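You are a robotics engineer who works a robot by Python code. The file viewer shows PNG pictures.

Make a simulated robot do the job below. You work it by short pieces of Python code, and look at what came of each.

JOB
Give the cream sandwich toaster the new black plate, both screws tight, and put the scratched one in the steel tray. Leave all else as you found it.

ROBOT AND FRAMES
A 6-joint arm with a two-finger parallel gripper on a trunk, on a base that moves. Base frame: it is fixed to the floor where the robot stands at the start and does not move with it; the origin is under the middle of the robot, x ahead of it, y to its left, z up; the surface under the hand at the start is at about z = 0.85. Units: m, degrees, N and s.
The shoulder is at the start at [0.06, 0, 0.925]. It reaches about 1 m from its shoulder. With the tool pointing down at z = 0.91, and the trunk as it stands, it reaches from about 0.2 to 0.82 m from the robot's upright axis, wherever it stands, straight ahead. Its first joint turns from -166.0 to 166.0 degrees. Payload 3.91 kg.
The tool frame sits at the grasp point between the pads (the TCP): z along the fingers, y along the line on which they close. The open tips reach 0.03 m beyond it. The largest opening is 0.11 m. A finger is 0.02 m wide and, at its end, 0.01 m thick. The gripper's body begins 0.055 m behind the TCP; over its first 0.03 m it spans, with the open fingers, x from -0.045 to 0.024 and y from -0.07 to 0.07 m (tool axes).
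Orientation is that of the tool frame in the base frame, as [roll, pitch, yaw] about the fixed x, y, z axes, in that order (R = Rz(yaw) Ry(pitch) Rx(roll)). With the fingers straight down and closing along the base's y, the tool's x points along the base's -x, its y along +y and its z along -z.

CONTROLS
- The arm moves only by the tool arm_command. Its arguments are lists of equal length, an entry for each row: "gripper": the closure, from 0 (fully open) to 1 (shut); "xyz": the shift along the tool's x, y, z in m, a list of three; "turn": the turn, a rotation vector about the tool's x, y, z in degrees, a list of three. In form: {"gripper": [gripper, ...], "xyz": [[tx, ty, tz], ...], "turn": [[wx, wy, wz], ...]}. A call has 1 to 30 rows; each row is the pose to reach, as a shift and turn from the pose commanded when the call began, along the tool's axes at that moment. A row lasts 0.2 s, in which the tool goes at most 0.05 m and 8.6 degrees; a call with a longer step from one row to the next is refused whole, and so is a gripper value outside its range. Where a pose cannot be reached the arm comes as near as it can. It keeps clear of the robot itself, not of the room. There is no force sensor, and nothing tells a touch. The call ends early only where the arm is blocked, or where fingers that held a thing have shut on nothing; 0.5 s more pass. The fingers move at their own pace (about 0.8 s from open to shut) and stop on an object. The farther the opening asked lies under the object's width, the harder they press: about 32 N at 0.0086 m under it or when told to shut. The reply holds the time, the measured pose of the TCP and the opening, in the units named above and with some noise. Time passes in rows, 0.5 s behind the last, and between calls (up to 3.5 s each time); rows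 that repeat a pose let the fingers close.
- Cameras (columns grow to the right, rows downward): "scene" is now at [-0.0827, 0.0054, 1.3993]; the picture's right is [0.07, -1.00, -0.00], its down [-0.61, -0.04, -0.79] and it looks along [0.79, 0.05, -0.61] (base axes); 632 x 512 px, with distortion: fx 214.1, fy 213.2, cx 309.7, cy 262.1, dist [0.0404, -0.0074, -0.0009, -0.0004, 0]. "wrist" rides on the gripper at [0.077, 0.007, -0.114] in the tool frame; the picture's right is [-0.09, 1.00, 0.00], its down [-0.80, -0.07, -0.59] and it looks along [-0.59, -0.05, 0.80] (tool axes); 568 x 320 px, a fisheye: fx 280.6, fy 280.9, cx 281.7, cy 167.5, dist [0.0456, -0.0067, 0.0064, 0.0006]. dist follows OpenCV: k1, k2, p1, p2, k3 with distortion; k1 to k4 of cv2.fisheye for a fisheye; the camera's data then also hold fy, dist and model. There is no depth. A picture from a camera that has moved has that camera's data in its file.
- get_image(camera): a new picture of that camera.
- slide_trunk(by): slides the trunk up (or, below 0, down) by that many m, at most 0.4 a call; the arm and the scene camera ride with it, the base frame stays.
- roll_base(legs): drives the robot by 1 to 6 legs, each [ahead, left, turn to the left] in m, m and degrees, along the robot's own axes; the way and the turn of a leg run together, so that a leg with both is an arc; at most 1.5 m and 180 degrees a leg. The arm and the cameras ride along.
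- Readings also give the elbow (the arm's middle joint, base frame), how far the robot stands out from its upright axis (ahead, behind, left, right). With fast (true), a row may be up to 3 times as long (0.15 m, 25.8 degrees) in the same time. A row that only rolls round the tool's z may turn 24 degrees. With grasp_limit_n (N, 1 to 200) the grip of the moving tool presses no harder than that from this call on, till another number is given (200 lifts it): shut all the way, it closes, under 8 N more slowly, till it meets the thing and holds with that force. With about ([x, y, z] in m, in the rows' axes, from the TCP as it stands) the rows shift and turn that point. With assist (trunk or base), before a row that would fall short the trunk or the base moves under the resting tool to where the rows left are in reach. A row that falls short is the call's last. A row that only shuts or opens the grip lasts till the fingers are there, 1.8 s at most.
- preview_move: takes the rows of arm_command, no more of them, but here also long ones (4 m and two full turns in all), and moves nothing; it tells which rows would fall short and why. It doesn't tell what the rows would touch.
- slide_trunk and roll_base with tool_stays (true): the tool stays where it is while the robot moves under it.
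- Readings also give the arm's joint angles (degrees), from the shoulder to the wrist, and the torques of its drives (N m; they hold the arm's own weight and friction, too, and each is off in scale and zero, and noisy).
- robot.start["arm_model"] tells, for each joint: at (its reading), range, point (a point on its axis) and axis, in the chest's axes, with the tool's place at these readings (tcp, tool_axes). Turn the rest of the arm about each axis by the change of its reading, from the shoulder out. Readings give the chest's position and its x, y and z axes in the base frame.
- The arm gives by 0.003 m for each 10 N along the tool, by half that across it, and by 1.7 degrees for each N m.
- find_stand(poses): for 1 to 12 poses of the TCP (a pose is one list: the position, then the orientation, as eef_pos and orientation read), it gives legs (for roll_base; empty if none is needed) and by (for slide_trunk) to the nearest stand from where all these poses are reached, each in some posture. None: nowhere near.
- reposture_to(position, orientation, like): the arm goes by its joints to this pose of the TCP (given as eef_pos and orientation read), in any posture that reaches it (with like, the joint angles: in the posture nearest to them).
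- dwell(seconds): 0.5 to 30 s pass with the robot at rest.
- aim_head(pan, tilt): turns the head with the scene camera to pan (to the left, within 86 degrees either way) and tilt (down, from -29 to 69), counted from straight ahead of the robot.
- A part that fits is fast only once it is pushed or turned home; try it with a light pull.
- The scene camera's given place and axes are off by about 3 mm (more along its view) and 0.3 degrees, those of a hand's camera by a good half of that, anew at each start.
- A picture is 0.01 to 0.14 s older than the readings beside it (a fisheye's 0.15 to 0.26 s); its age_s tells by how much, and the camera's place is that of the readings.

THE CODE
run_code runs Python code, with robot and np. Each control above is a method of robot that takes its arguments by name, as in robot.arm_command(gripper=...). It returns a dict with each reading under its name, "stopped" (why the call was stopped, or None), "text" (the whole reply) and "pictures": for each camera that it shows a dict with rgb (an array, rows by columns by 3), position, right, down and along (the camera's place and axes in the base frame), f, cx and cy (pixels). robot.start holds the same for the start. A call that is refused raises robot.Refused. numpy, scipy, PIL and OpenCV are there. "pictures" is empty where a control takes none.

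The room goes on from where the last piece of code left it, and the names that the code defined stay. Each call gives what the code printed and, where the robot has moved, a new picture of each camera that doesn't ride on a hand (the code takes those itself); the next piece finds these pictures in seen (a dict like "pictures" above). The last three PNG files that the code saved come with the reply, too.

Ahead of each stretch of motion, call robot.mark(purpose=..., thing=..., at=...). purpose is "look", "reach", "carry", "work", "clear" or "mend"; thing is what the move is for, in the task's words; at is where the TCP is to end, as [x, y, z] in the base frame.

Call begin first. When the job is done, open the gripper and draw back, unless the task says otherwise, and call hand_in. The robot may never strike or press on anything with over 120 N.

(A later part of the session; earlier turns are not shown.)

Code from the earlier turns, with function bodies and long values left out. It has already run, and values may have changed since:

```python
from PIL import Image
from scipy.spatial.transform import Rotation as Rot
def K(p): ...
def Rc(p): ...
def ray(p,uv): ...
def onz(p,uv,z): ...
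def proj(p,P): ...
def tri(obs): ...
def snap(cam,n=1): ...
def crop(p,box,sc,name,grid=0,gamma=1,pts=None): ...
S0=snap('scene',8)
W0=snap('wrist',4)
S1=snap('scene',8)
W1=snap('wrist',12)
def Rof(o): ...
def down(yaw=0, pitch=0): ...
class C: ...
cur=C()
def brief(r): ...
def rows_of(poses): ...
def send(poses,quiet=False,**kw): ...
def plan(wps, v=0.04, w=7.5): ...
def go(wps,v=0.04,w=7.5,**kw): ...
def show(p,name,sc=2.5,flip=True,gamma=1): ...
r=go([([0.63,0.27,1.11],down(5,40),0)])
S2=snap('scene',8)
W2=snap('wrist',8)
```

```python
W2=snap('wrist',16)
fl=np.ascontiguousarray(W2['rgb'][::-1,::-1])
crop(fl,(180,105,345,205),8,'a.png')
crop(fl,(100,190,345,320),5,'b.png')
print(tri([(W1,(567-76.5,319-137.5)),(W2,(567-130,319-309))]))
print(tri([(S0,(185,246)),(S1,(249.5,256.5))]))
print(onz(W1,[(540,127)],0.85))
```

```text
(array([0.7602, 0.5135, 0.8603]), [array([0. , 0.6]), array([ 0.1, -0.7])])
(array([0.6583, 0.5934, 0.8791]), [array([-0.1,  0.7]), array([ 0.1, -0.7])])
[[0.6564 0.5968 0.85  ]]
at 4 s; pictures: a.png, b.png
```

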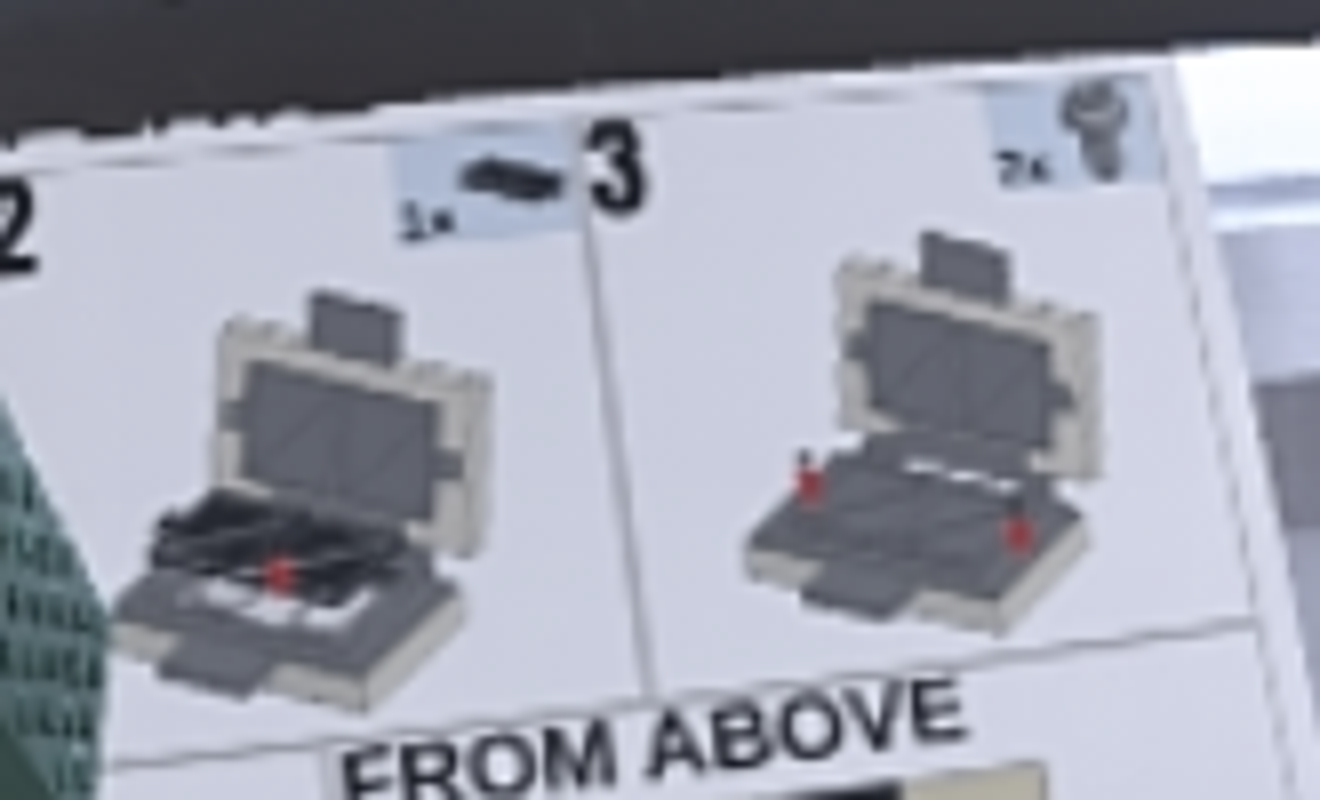

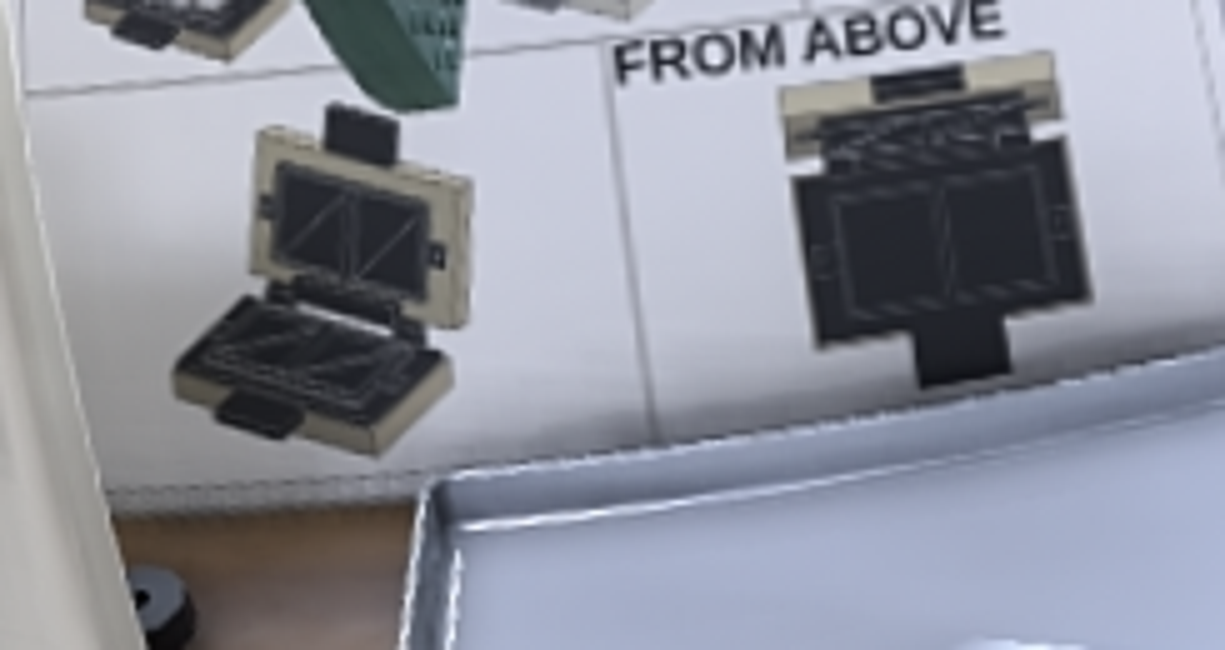

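```python
robot.mark(purpose='reach',thing='right screw',at=[0.561,0.447,0.985])
r=go([([0.561,0.447,0.985],down(14,0),0.6)],w=6)
W3=snap('wrist',10)
show(W3,'a.png')
u=proj(W3,[0.563,0.448,0.905])[0]; print(u)
crop(W3,(int(u[0])-40,max(0,int(u[1])-35),int(u[0])+40,int(u[1])+35),12,'b.png',10)
```

```text
t 6.2 pos [0.562, 0.45, 0.9853] ori [-179.7, -0.1, -166.2] gap 0.0442 stopped None
  q [-26.7, 25.7, 0.0, 79.6, -0.2, 74.8, 13.3] tau [-1.05, -17.98, 1.21, -13.37, -1.33, 0.0, -0.05]
[279.9917  98.465 ]
at 6 s; pictures: scene, a.png, b.png
```

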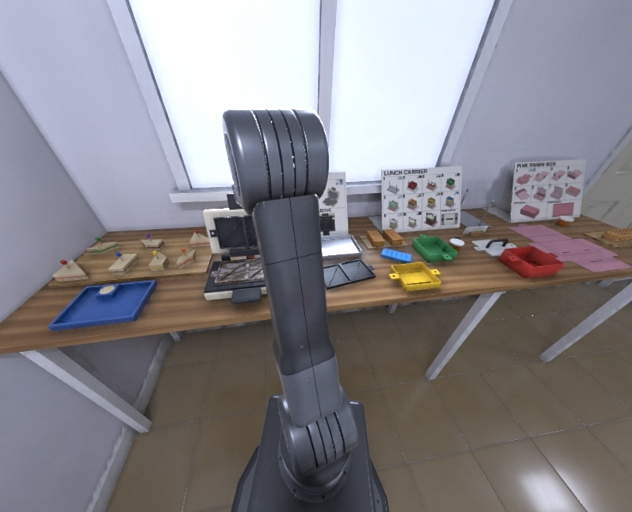

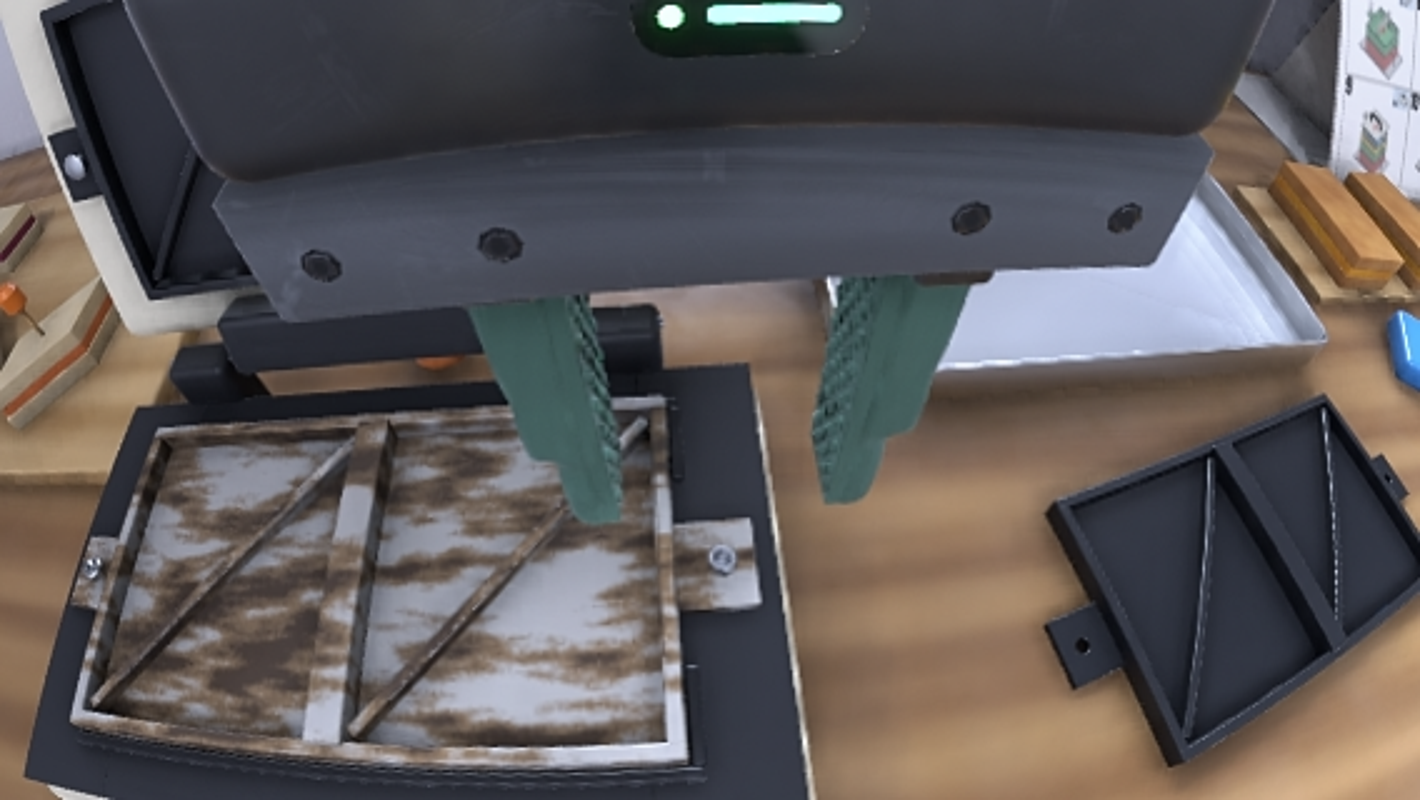

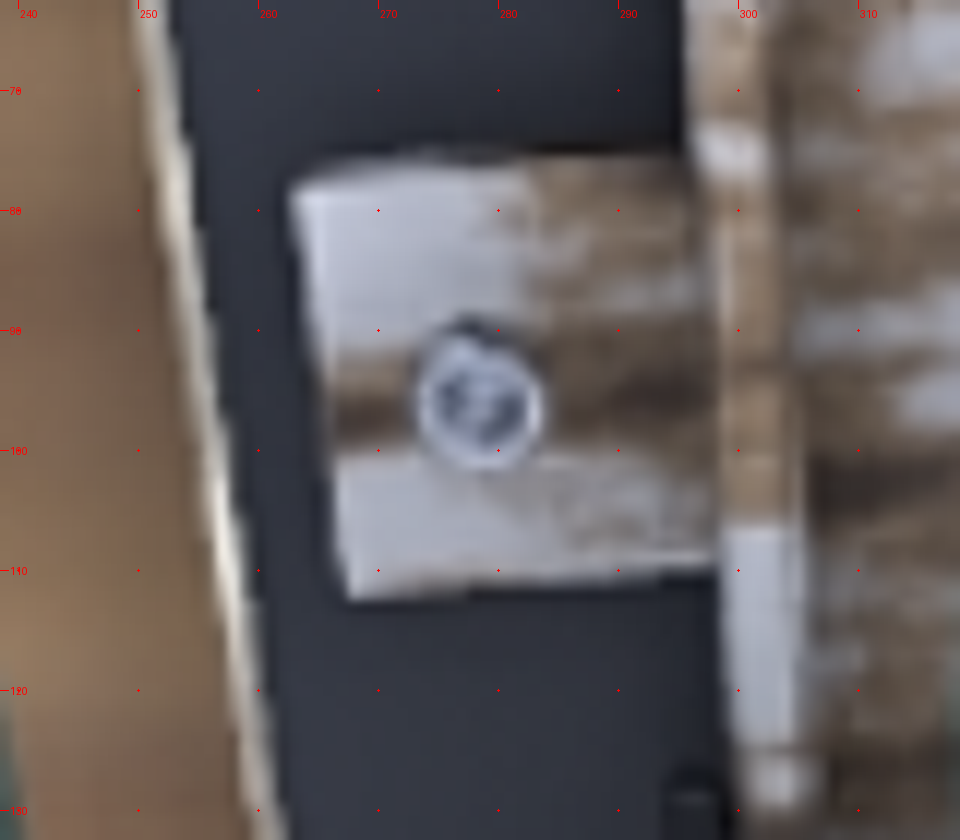

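```python
S3=snap('scene',8)
robot.mark(purpose='look',thing='a driver for the screws',at=cur.p.tolist())
robot.aim_head(pan=80,tilt=35); SL=snap('scene',4)
robot.aim_head(pan=-80,tilt=35); SR=snap('scene',4)
show(SL,'a.png',2,False); show(SR,'b.png',2,False); crop(S3,(320,150,632,300),4,'c.png')
```

```text
at 11 s; pictures: scene, a.png, b.png, c.png
```

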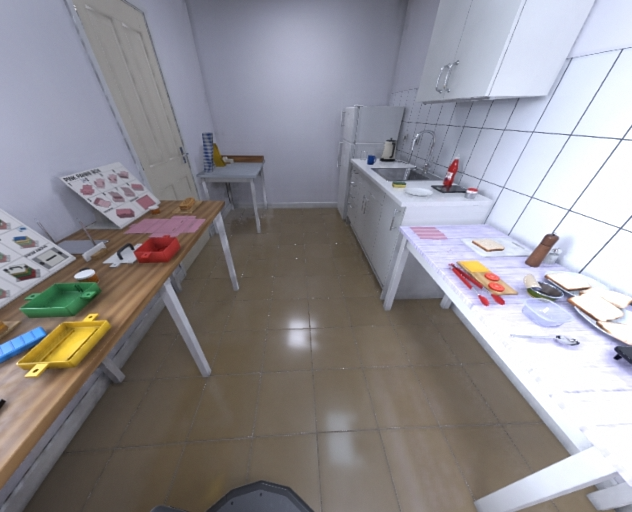

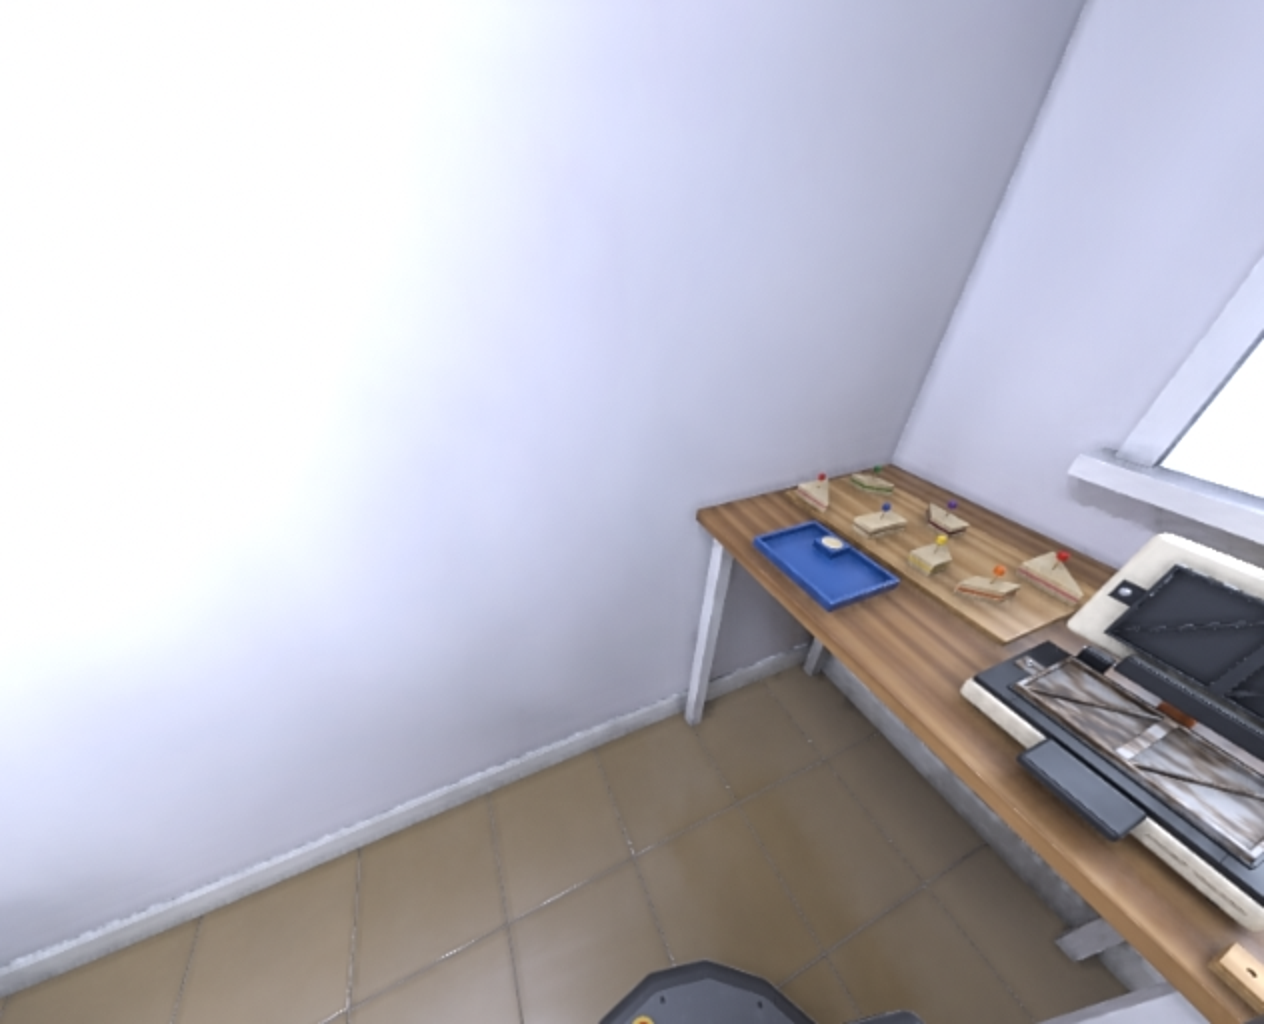

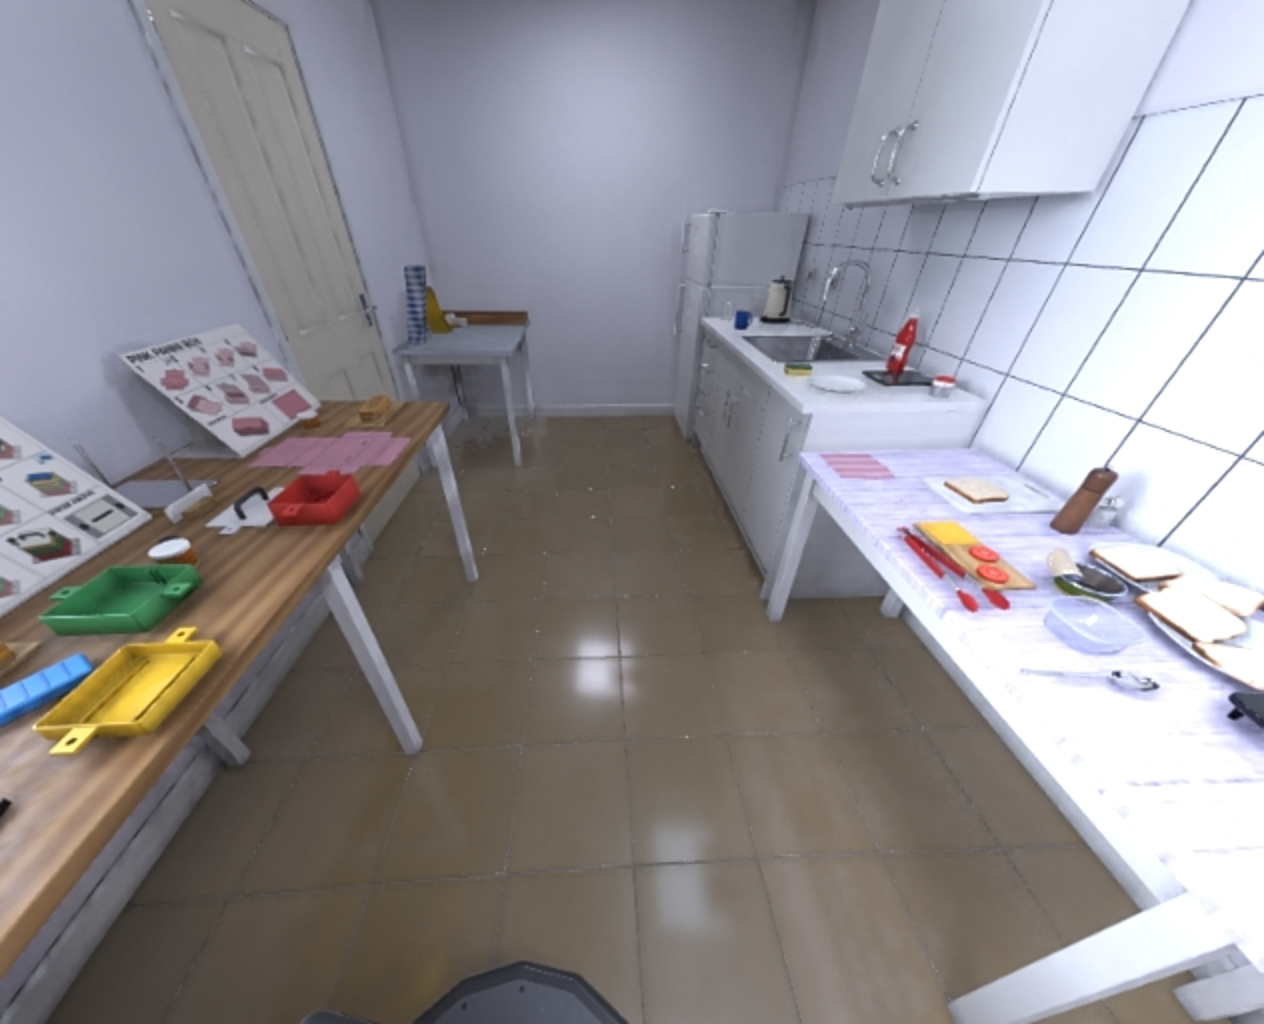

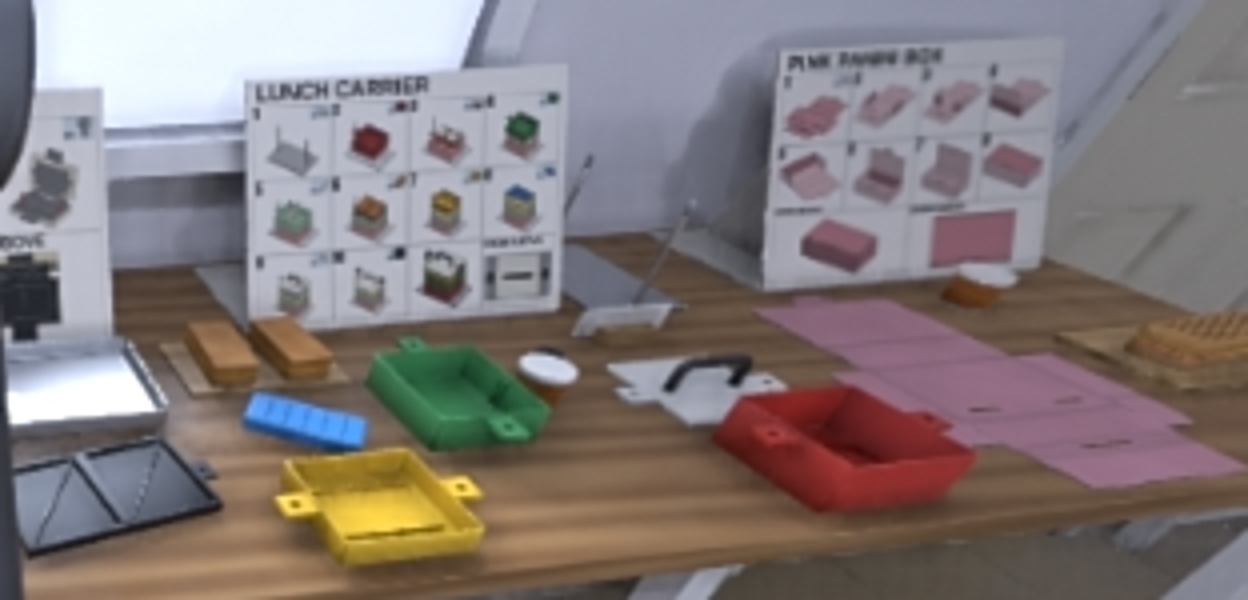

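```python
W3=snap('wrist',16)
crop(W3,(190,0,390,220),5,'a.png',10)
crop(W3,(400,0,568,170),6,'b.png',10)
crop(W3,(505,70,555,115),20,'c.png',5)
print(tri([(W1,(513.9,84.8)),(W3,(278.5,96.2))]))
print(tri([(W1,(505.5,95.7)),(W3,(267.2,112.5))]))
print(tri([(W1,(506.5,73.3)),(W3,(262.8,77.8))]))
print(W3['position'],cur.r['eef_pos'])
```

```text
(array([0.5629, 0.445 , 0.9049]), [array([-0. , -0.5]), array([-0.1,  0.9])])
(array([0.579 , 0.4385, 0.9018]), [array([-0. , -0.6]), array([-0.1,  1. ])])
(array([0.5509, 0.4316, 0.9009]), [array([-0. ,  0.1]), array([ 0. , -0.1])])
[0.4841 0.436  1.1001] [0.562, 0.45, 0.9853]
at 11 s; pictures: a.png, b.png, c.png
```

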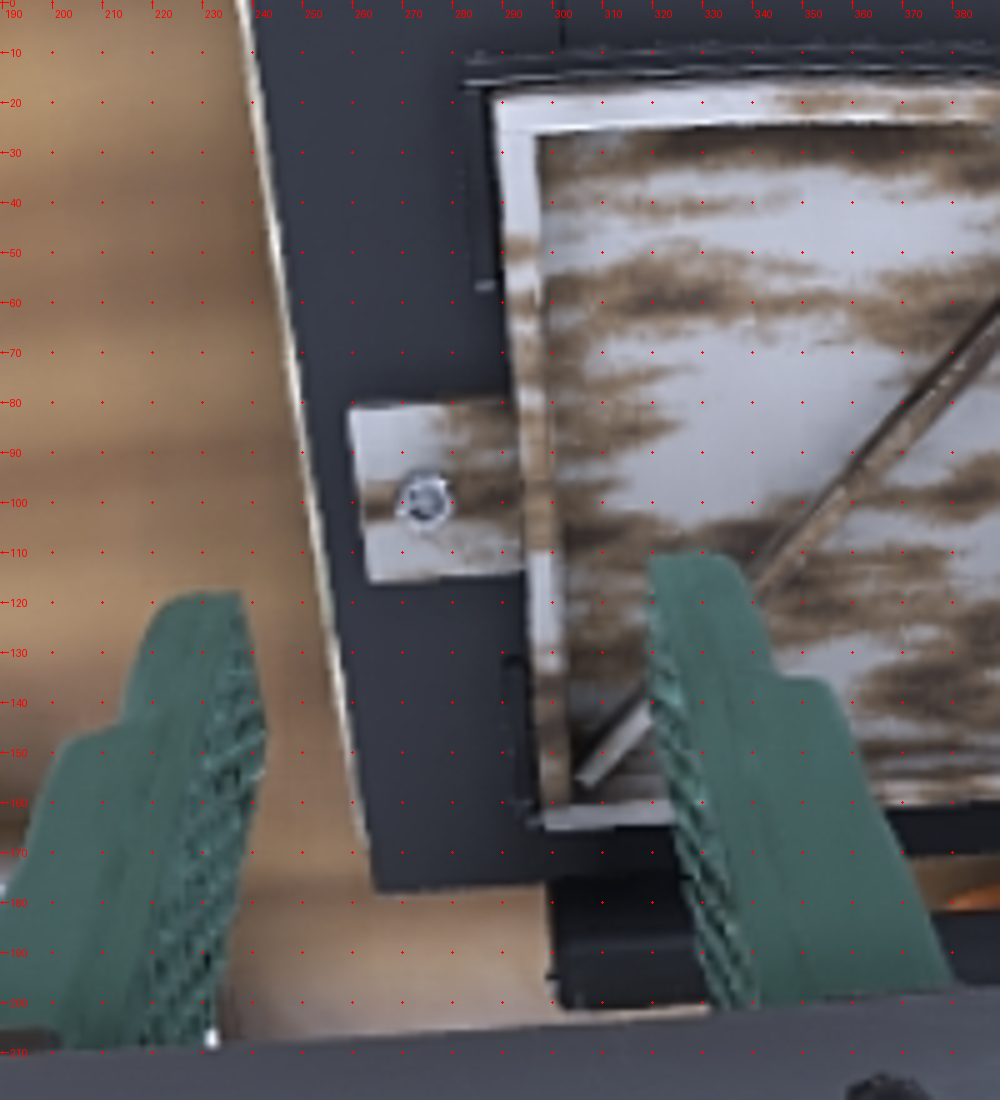

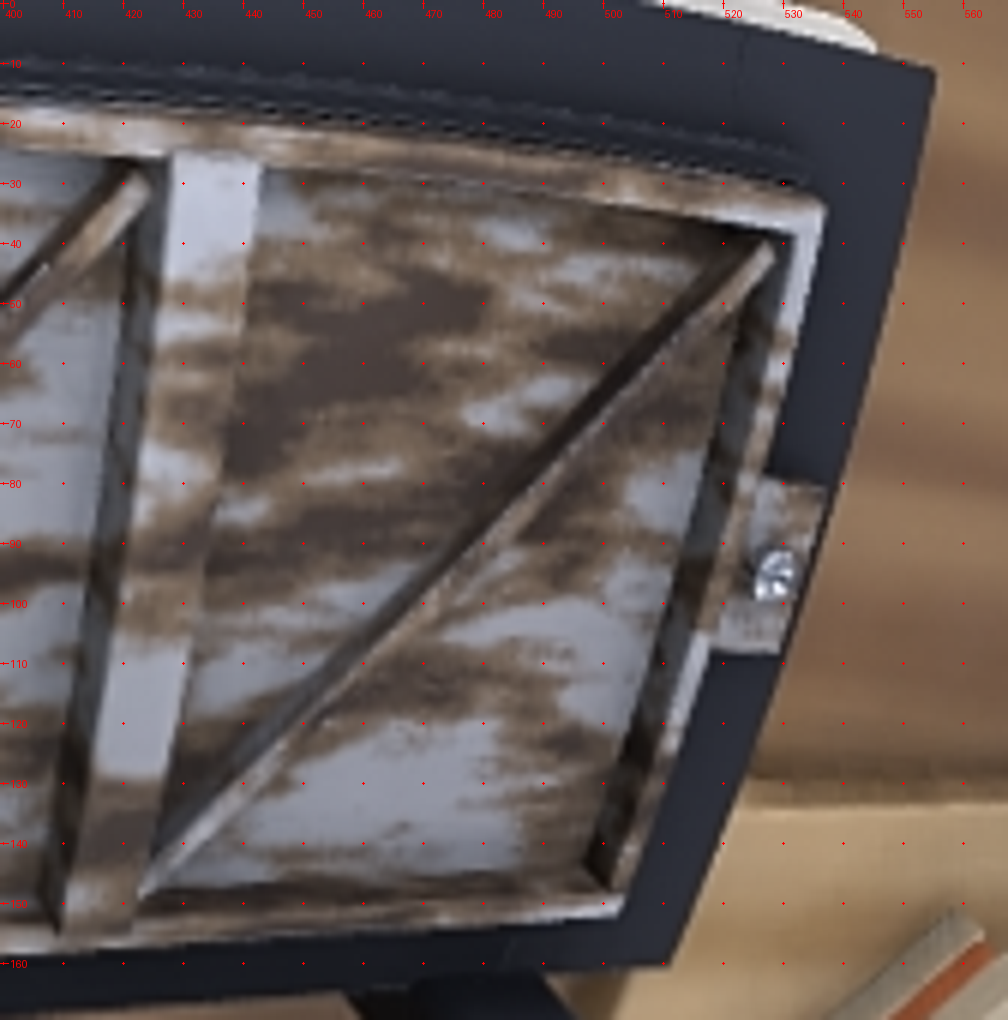

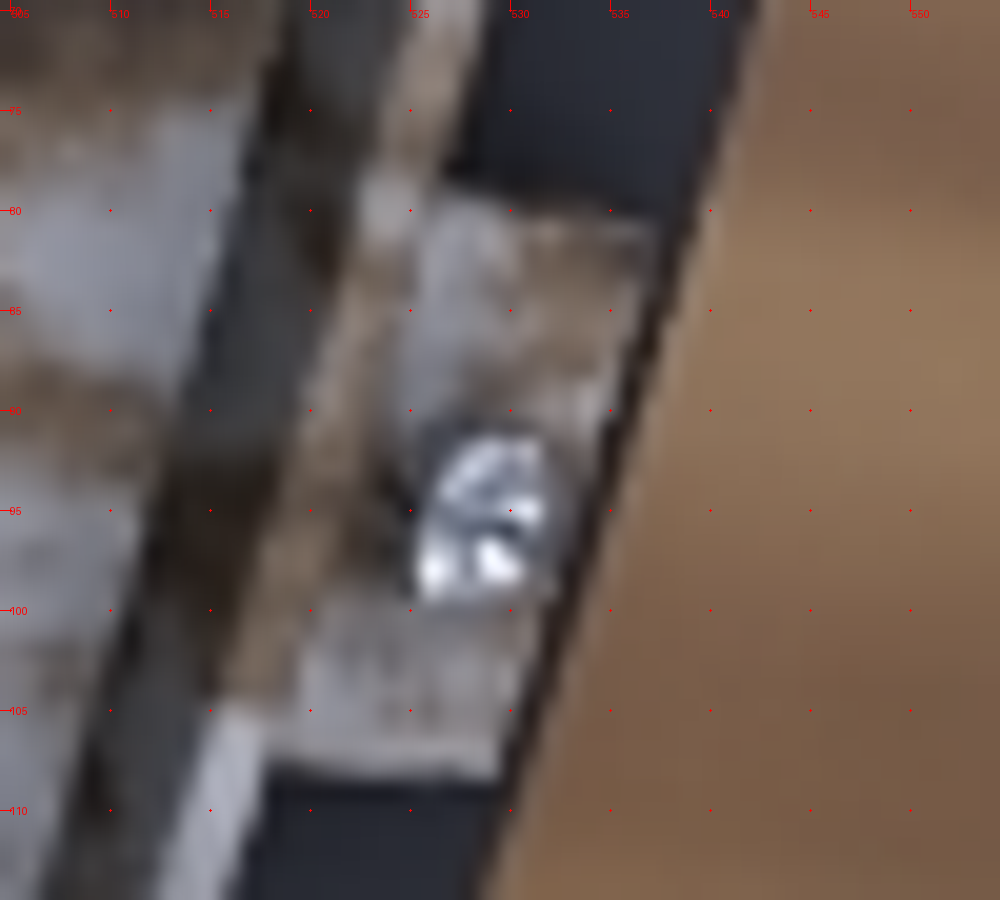

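```python
for i in range(4):
    p=robot.get_image(camera='wrist')['pictures']['wrist']; print(p['position'],p['right'],p['along'],p['age_s'])
print(tri([(W1,(513.9,84.8)),(W3,(274.6,100.0))]))
print(tri([(W1,(505.5,95.7)),(W3,(263.3,116.2))]))
print(tri([(W1,(506.5,73.3)),(W3,(259,81.2))]))
print('rim',tri([(W1,(519.5,124.3)),(W3,(298.3,165.7))]))
print('deck',tri([(W1,(495.5,138)),(W3,(264.3,178.2))]))
R0=Rof(robot.start['orientation']); print(R0.inv().apply(W0['position']-robot.start['eef_pos']), R0.inv().as_matrix()@Rc(W0))
print(SL['position'],SR['position'],S3['position'],S2['position'],S1['position'])
```

```text
[0.4841 0.436  1.1001] [-0.1519  0.9884 -0.0033] [ 0.5873  0.0876 -0.8046] 0.237
[0.4841 0.436  1.1001] [-0.1519  0.9884 -0.0033] [ 0.5873  0.0876 -0.8046] 0.237
[0.4841 0.436  1.1001] [-0.1519  0.9884 -0.0033] [ 0.5873  0.0876 -0.8046] 0.237
[0.4841 0.436  1.1001] [-0.1519  0.9884 -0.0033] [ 0.5873  0.0876 -0.8046] 0.237
(array([0.5633, 0.4424, 0.9082]), [array([0. , 0.7]), array([ 0.1, -1.2])])
(array([0.5792, 0.4358, 0.9053]), [array([0.1, 0.6]), array([ 0.1, -1. ])])
(array([0.5514, 0.4292, 0.904 ]), [array([0. , 1.2]), array([ 0.2, -2. ])])
rim (array([0.6155, 0.4694, 0.9135]), [array([0.1, 0.6]), array([ 0. , -0.9])])
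deck (array([0.642 , 0.4437, 0.9026]), [array([0.1, 0.3]), array([-0. , -0.5])])
[ 0.0774  0.0043 -0.1152] [[-0.0883 -0.8024 -0.5903]
 [ 0.9961 -0.07   -0.0538]
 [ 0.0019 -0.5927  0.8054]]
[-0.1061  0.3788  1.4036] [-0.1054  0.2052  1.4037] [-0.0346  0.2982  1.3993] [-0.0352  0.2973  1.3993] [-0.035   0.2962  1.3993]
at 11 s; pictures: none, as the robot has not moved
```

```python
robot.mark(purpose='look',thing='a driver behind the toaster lid',at=[0.77,0.35,1.10])
P=plan([([0.62,0.36,1.06],down(35,8),None),([0.77,0.35,1.10],down(78,27),None)])
print(robot.preview_move(**rows_of(P))['text'])
r=send(P)
W4=snap('wrist',6); show(W4,'a.png')
```

```text
every row is in reach
t 13.6 pos [0.77, 0.3505, 1.1029] ori [179.9, 27.0, -101.9] gap 0.0442 stopped None
  q [-2.0, 45.4, 0.0, 28.3, 26.5, 98.2, -70.1] tau [-0.68, -26.78, 0.75, -15.11, -0.62, -0.33, 0.02]
at 14 s; pictures: scene, a.png
```

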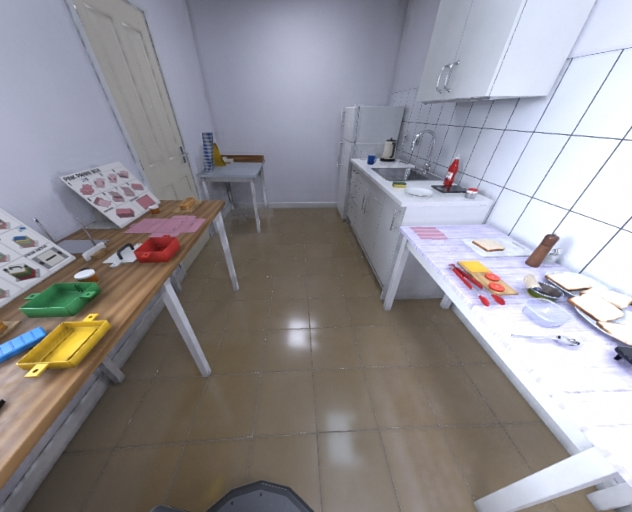

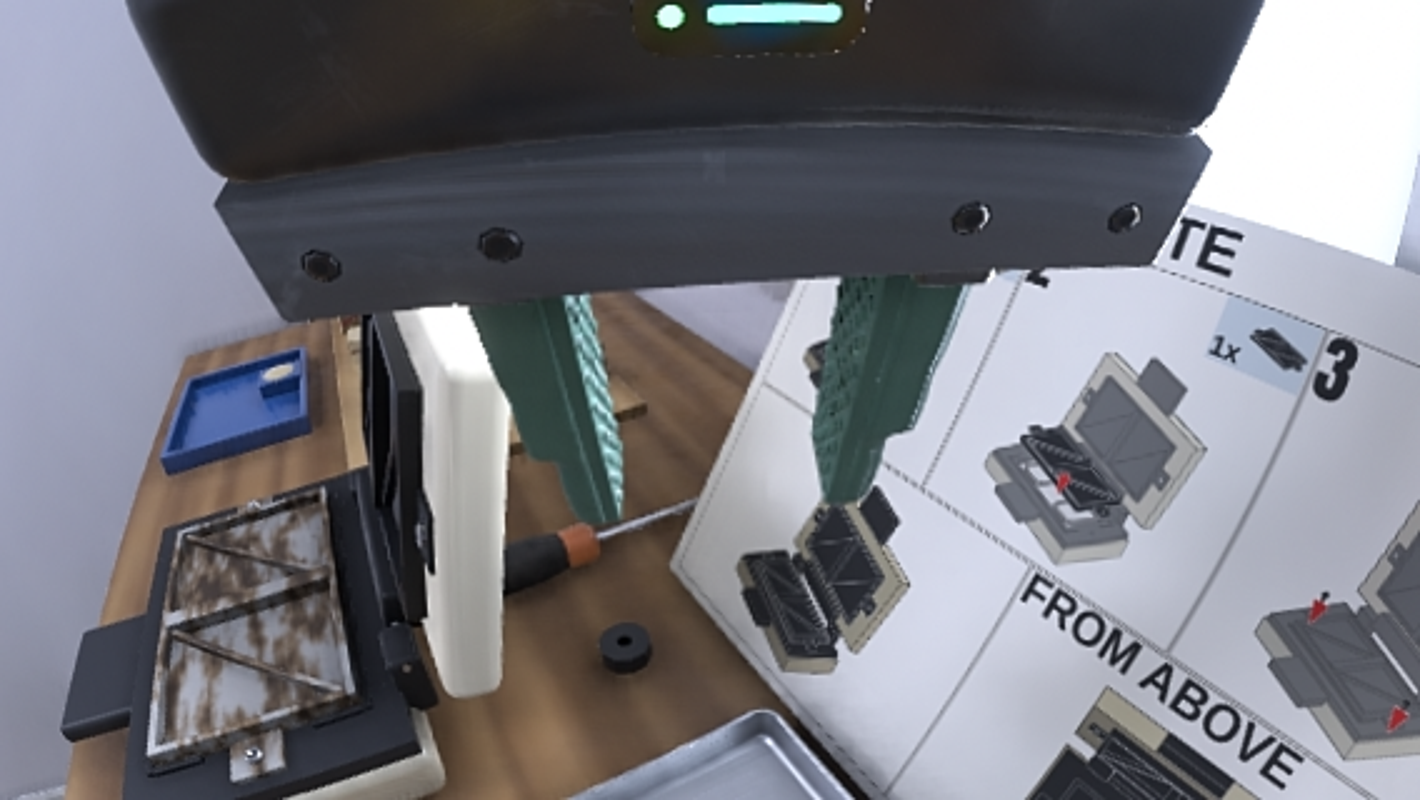

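```python
W4=snap('wrist',16)
crop(W4,(270,30,420,210),6,'a.png',10)
crop(W4,(400,0,568,150),7,'b.png',10)
print(W4['position'])
```

```text
[0.7372 0.2326 1.1702]
at 14 s; pictures: a.png, b.png
```

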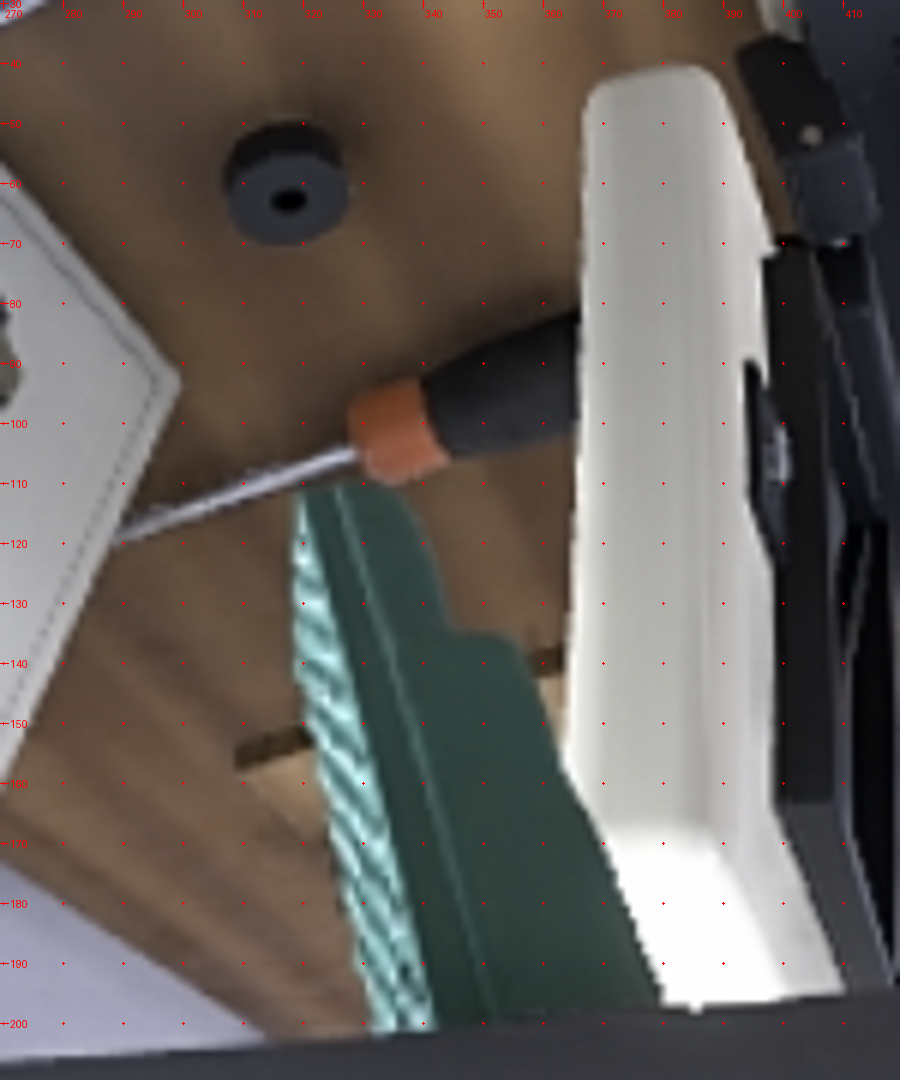

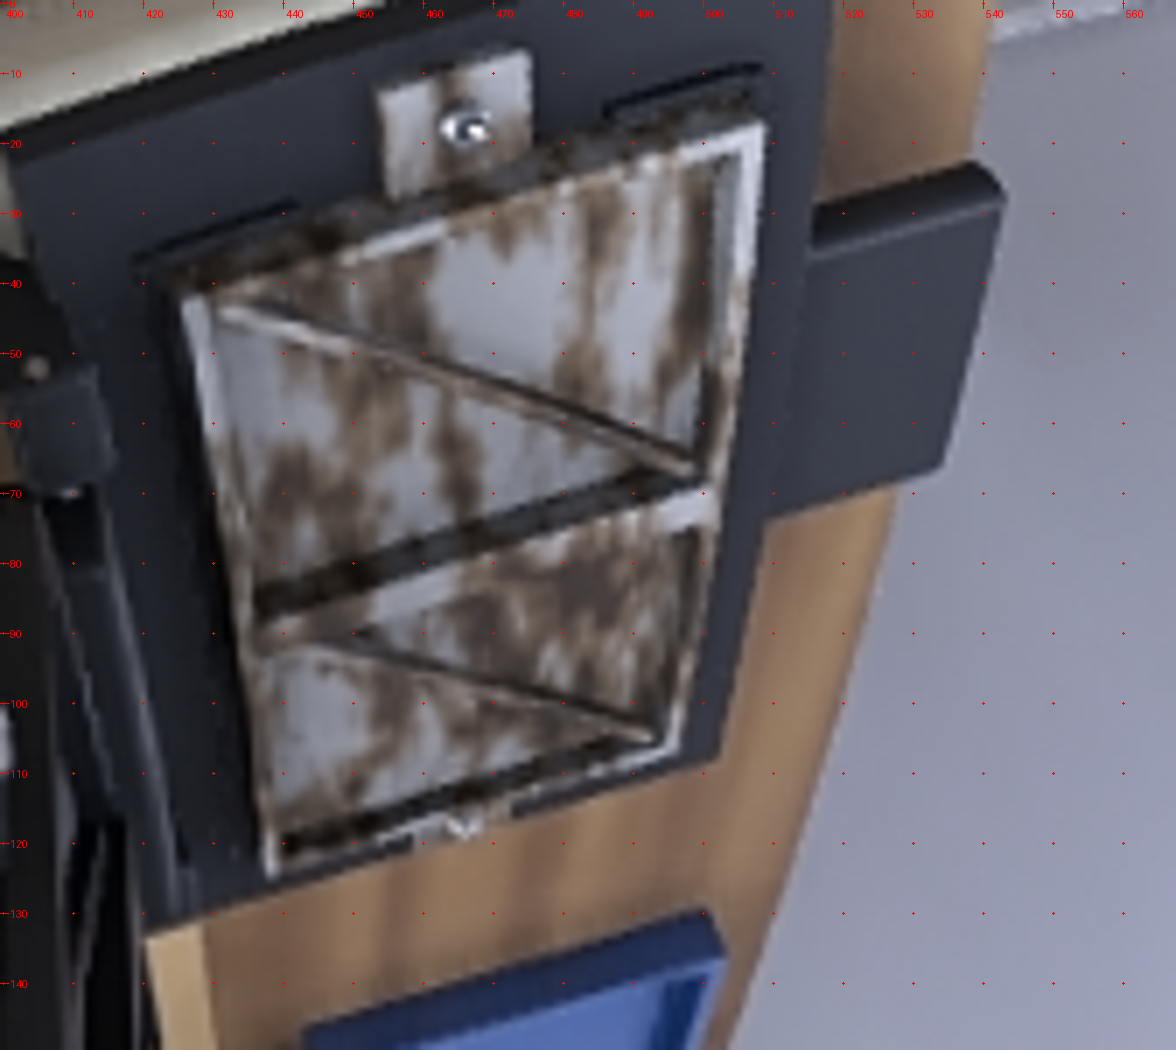

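```python
def F(u,v,sc=2.5): return (567-((u+.5)/sc-.5),319-((v+.5)/sc-.5))
print('knob',tri([(W1,(567-76.5+.7,319-137.5)),(W2,F(322,773))),(W4,(317.6,62.7))]) if False else tri([(W1,F(189,345)),(W2,F(321,774)),(W4,(317.6,62.7))]))
```

```text
Traceback (most recent call last):
  File "code14", line 3
    print('knob',tri([(W1,(567-76.5+.7,319-137.5)),(W2,F(322,773))),(W4,(317.6,62.7))]) if False else tri([(W1,F(189,345)),(W2,F(321,774)),(W4,(317.6,62.7))]))
                                                                  ^
SyntaxError: closing parenthesis ')' does not match opening parenthesis '['
at 14 s; pictures: none, as the robot has not moved
```

```python
def F(u,v,sc=2.5): return (567-((u+.5)/sc-.5),319-((v+.5)/sc-.5))
print('knob',tri([(W1,F(189,345)),(W2,F(321,774)),(W4,(317.6,62.7))]))
print('rscrew',tri([(W1,(513.9,84.8)),(W3,(274.6,100.0)),(W4,(465.8,17.7))]))
print('lscrew',tri([(W3,(528.8,95.3)),(W4,(465.8,117.8))]))
print('rim BR',tri([(W1,(519.5,124.3)),(W3,(298.3,165.7)),(W4,(425.2,42))]))
print('rim FR',tri([(W3,(288,19.3)),(W4,(508.7,17))]))
print('rim FL',tri([(W3,(537,34)),(W4,(496.3,107.3))]))
print('rim BL',tri([(W3,(502.8,152.3)),(W4,(438,125))]))
print('deck BR',tri([(W1,(495.5,138)),(W3,(264.3,178.2)),(W4,(401,22.5))]))
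print('deck BL',tri([(W3,(511,160.3)),(W4,(420,133.7))]))
print('driver',onz(W4,[(366,90.5),(342,99),(329,104.5),(290,118.8)],0.865),onz(W4,[(290,118.8)],0.856))
print('card corner',onz(W4,[(299.5,93)],0.852))
print('card tl',tri([(S0,(192.7,169.3)),(S1,(253.5,174.5))]),'tr',tri([(S0,(283.3,167.5)),(S3,(345.5,172)),(W2,F(816,281))]))
print('card br',onz(W2,[F(889,645)],0.875),tri([(W2,F(263,520)),(W4,F(764,383))]))
print('lid top right front',tri([(W2,F(228,474)),(W4,(388,168))]),'back',tri([(W2,F(250,462)),(W4,(366,168))]))
print('board',onz(W4,[(308.5,157.5),(362,142)],.86))
crop(W4,(0,0,300,220),4,'a.png',20)
crop(W3,(360,150,420,200),14,'b.png',10)
```

```text
knob (array([0.7536, 0.5112, 0.8676]), [array([1.2, 0.6]), array([0.5, 0. ]), array([-0.6, -2. ])])
rscrew (array([0.5634, 0.4424, 0.9081]), [array([0. , 0.8]), array([ 0.2, -1.2]), array([ 0., -0.])])
lscrew (array([0.5094, 0.6606, 0.9119]), [array([0.1, 0.1]), array([ 0. , -0.1])])
rim BR (array([0.6158, 0.4695, 0.9131]), [array([-0. ,  0.6]), array([ 0.1, -0.9]), array([0.1, 0.1])])
rim FR (array([0.5045, 0.4422, 0.9132]), [array([-0.5, -0.5]), array([-0.2,  0.3])])
rim FL (array([0.4592, 0.6309, 0.9189]), [array([-0.3, -0.2]), array([-0. ,  0.2])])
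rim BL (array([0.5674, 0.6584, 0.9186]), [array([0.3, 0.3]), array([ 0. , -0.2])])
deck BR (array([0.6433, 0.4444, 0.901 ]), [array([-0.5,  0.6]), array([ 0.7, -0.3]), array([0.5, 0. ])])
deck BL (array([0.5868, 0.7112, 0.8963]), [array([2.2, 2.5]), array([ 0.1, -2. ])])
driver [[0.6863 0.6004 0.865 ]
 [0.7283 0.6112 0.865 ]
 [0.7521 0.6195 0.865 ]
 [0.827  0.6383 0.865 ]] [[0.8297 0.6503 0.856 ]]
card corner [[0.7966 0.5894 0.852 ]]
card tl (array([0.9379, 0.6148, 1.121 ]), [array([0. , 0.1]), array([-0. , -0.1])]) tr (array([1.0493, 0.2063, 1.1036]), [array([1.5, 1.9]), array([-0.4,  1.2]), array([3. , 6.8])])
card br [[0.8731 0.176  0.875 ]] (array([0.864 , 0.5862, 0.9783]), [array([0.4, 0.6]), array([-0.1, -0.8])])
lid top right front (array([0.7036, 0.4586, 1.071 ]), [array([0., 0.]), array([-0., -0.])]) back (array([0.7223, 0.4617, 1.0678]), [array([-0.7, -1.2]), array([0.3, 1.6])])
board [[0.8263 0.8059 0.86  ]
 [0.6994 0.7768 0.86  ]]
at 14 s; pictures: a.png, b.png
```

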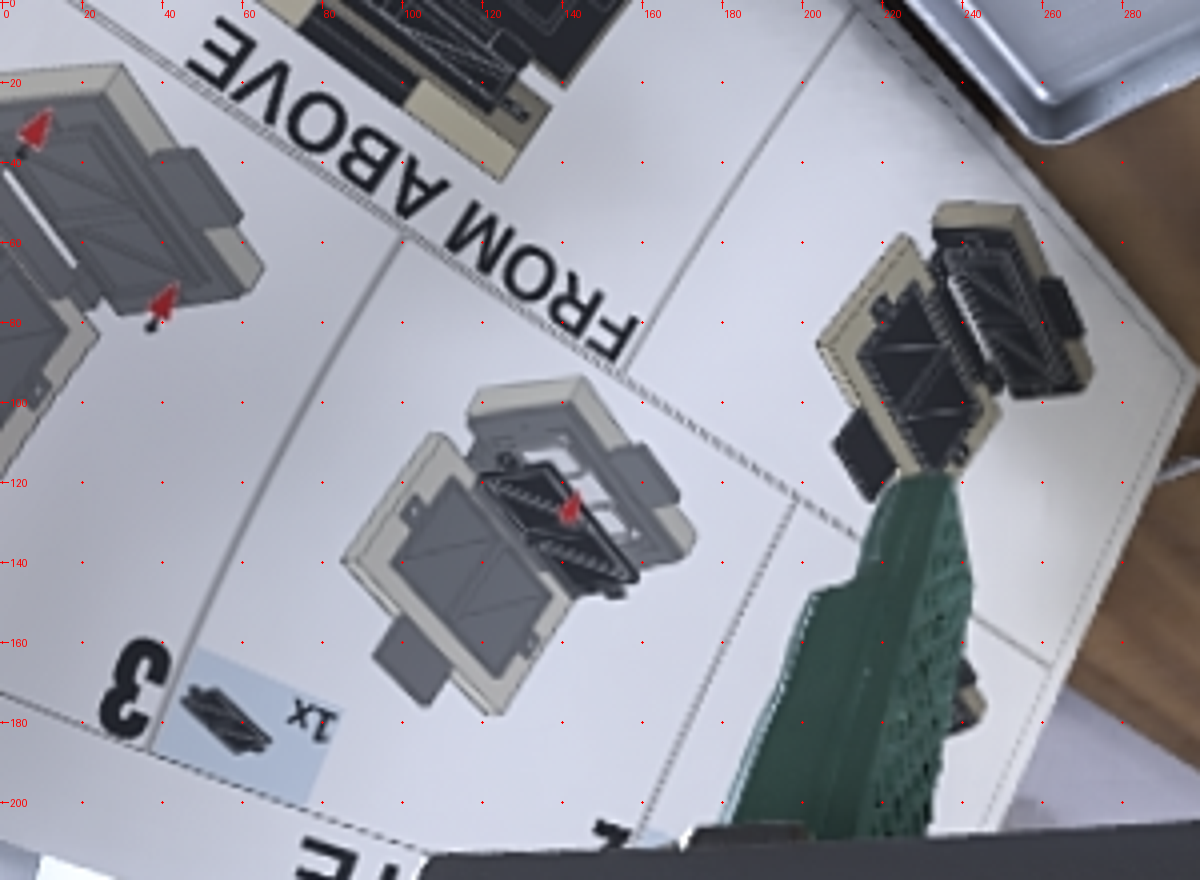

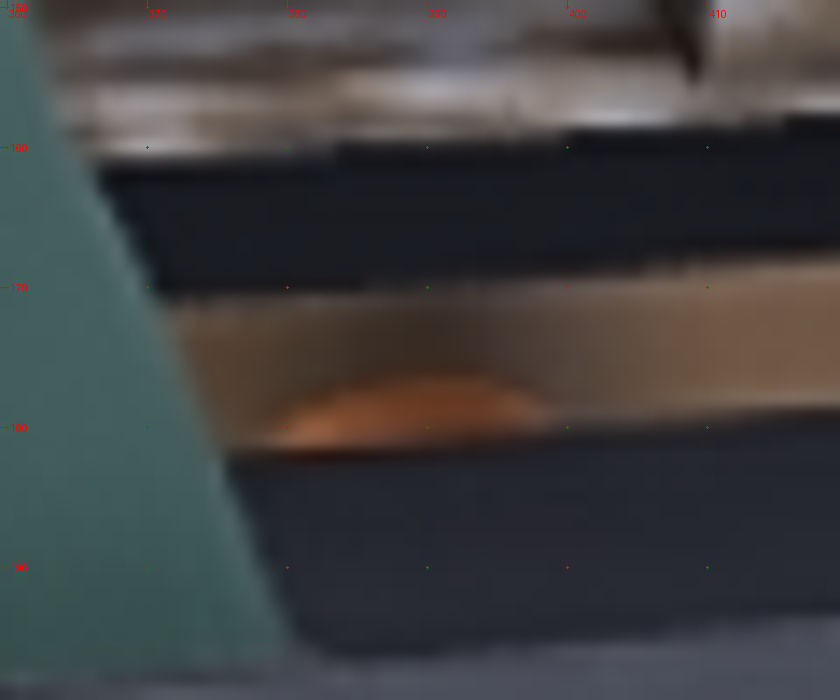

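```python
TH=13.8
Rz=Rot.from_euler('z',TH,degrees=True)
def B(a,b,z): return Rz.apply([a,b,z])
def T(p): return Rz.inv().apply(p)
def D(yaw=0,pitch=0): return down(TH+yaw,pitch)
def ttri(o):
    X,e=tri(o); return T(X),e
print('pin',ttri([(W1,(518,144)),(W4,(404.7,51.8))]))
print('edge',T(onz(W1,[F(830,798),F(1100,672),F(1400,467)],.85)),T(onz(S1,[(100,341),(200,328),(290,316.5)],.85)))
print('edge SL',T(onz(SL,[(350,256),(450,356),(550,455)],.85)))
print('blue tray',T(onz(S1,[(156,281),(136,318),(50,329)],.865)))
print('block',T(tri([(S0,(210.7,283.8)),(S1,(291.5,298.5))])[0]),T(onz(S0,[(219.7,283.2)],.862)))
print('handle',T(np.array([[0.679,0.6371,1.1298],[0.7021,0.5531,1.1289]])))
am=robot.start['arm_model']
from scipy.optimize import least_squares
def fk(q,r=None,allp=False):
    r=r or cur.r
    Rm=np.eye(3); t=np.zeros(3); pts=[]
    for i in range(7):
        p=np.array(am['point'][i]); pts.append(Rm@p+t)
        if i==2: continue
        ax=np.array(am['axis'][i]); ax=ax/np.linalg.norm(ax)
        Ri=Rot.from_rotvec(ax*np.radians(q[i]-am['at'][i])).as_matrix()
        t=Rm@(p-Ri@p)+t; Rm=Rm@Ri
    Cx=np.array(r['chest axes']).T; cp=np.array(r['chest position'])
    P=Cx@(Rm@np.array(am['tcp'])+t)+cp; RR=Rot.from_matrix(Cx@Rm@np.array(am['tool_axes']).T)
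    if allp: return P,RR,[Cx@x+cp for x in pts]
    return P,RR
def ik(p,R,q0):
    idx=[0,1,3,4,5,6]
    def f(x):
        q=np.zeros(7); q[idx]=x; P,RR=fk(q)
        return np.r_[(P-p)*3,(R.inv()*RR).as_rotvec()]
    s=least_squares(f,np.array(q0,float)[idx],method='lm'); q=np.zeros(7); q[idx]=s.x
    return q,np.linalg.norm(s.fun)
def track(P,q=None,every=4):
    q=np.array(cur.r['joint angles']) if q is None else q
    for i,(p,R,g) in enumerate(P):
        q,e=ik(p,R,q)
        if i%every==0 or i==len(P)-1 or e>1e-3: print(i,T(p).round(3),q.round(0),round(e,4))
    return q
print(fk(cur.r['joint angles'])[0],cur.r['eef_pos'],cur.p,cur.r['chest position'])
RH=D(0,90)*Rot.from_euler('z',179.9,degrees=True)
P=plan([(B(.80,.408,1.185),D(0,15),0),(B(.55,.408,.96),None,0),(B(.83,.42,.885),D(0,0),0),(B(.53,.61,.885),None,0),(B(.50,.61,.95),D(0,60),0),(B(.51,.61,.866),D(0,88),0),(B(.43,.61,.87),D(0,88),0)])
track(P)
```

```text
pin (array([0.7386, 0.3094, 0.917 ]), [array([0.2, 0.1]), array([-0.1, -0.3])])
edge [[ 0.4894  0.0003  0.85  ]
 [ 0.4886 -0.148   0.85  ]
 [ 0.4882 -0.4683  0.85  ]] [[0.479  0.8098 0.85  ]
 [0.4736 0.5516 0.85  ]
 [0.4686 0.2853 0.85  ]]
edge SL [[0.4955 1.0886 0.85  ]
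 [0.4743 0.553  0.85  ]
 [0.4667 0.3366 0.85  ]]
blue tray [[0.6986 0.7432 0.865 ]
 [0.5329 0.7378 0.865 ]
 [0.5341 0.9516 0.865 ]]
block [0.5266 0.2733 0.8704] [[0.536  0.2463 0.862 ]]
handle [[0.8114 0.4567 1.1298]
 [0.8138 0.3697 1.1289]]
[0.7695 0.3505 1.1044] [0.77, 0.3505, 1.1029] [0.77 0.35 1.1 ] [0.0501, 0.2913, 0.9248]
0 [0.828 0.184 1.109] [ -5.  42.   0.  33.  24.  94. -61.] 0.0
4 [0.814 0.296 1.147] [-20.  36.   0.  39.   9.  87. -21.] 0.0
8 [0.8   0.408 1.185] [-35.  40.   0.  28.  -5.  98.  20.] 0.0
12 [0.689 0.408 1.085] [-39.  23.   0.  69.  -7.  74.  27.] 0.0
16 [0.578 0.408 0.985] [-47.  14.   0.  98. -10.  56.  38.] 0.0
20 [0.655 0.413 0.932] [-41.  28.   0.  87.  -5.  57.  30.] 0.0
24 [0.795 0.419 0.894] [-34.  50.   0.  56.  -1.  73.  21.] 0.0
28 [0.73  0.483 0.885] [-42.  46.   0.  64.  -0.  70.  28.] 0.0
32 [0.597 0.568 0.885] [-57.  37.   0.  80.  -0.  63.  44.] 0.0
36 [0.523 0.61  0.901] [-72.  30.   0.  93. -17.  50.  68.] 0.0
40 [0.507 0.61  0.934] [-79.  26.   0. 111. -67.  45. 117.] 0.0
44 [0.505 0.61  0.908] [ -80.   38.    0.  119. -106.   67.  158.] 0.0
48 [0.457 0.61  0.869] [ -89.   51.    0.  122. -104.   86.  173.] 0.0
49 [0.43 0.61 0.87] [-94.  51.   0. 123. -99.  87. 174.] 0.0
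at 14 s; pictures: none, as the robot has not moved
```

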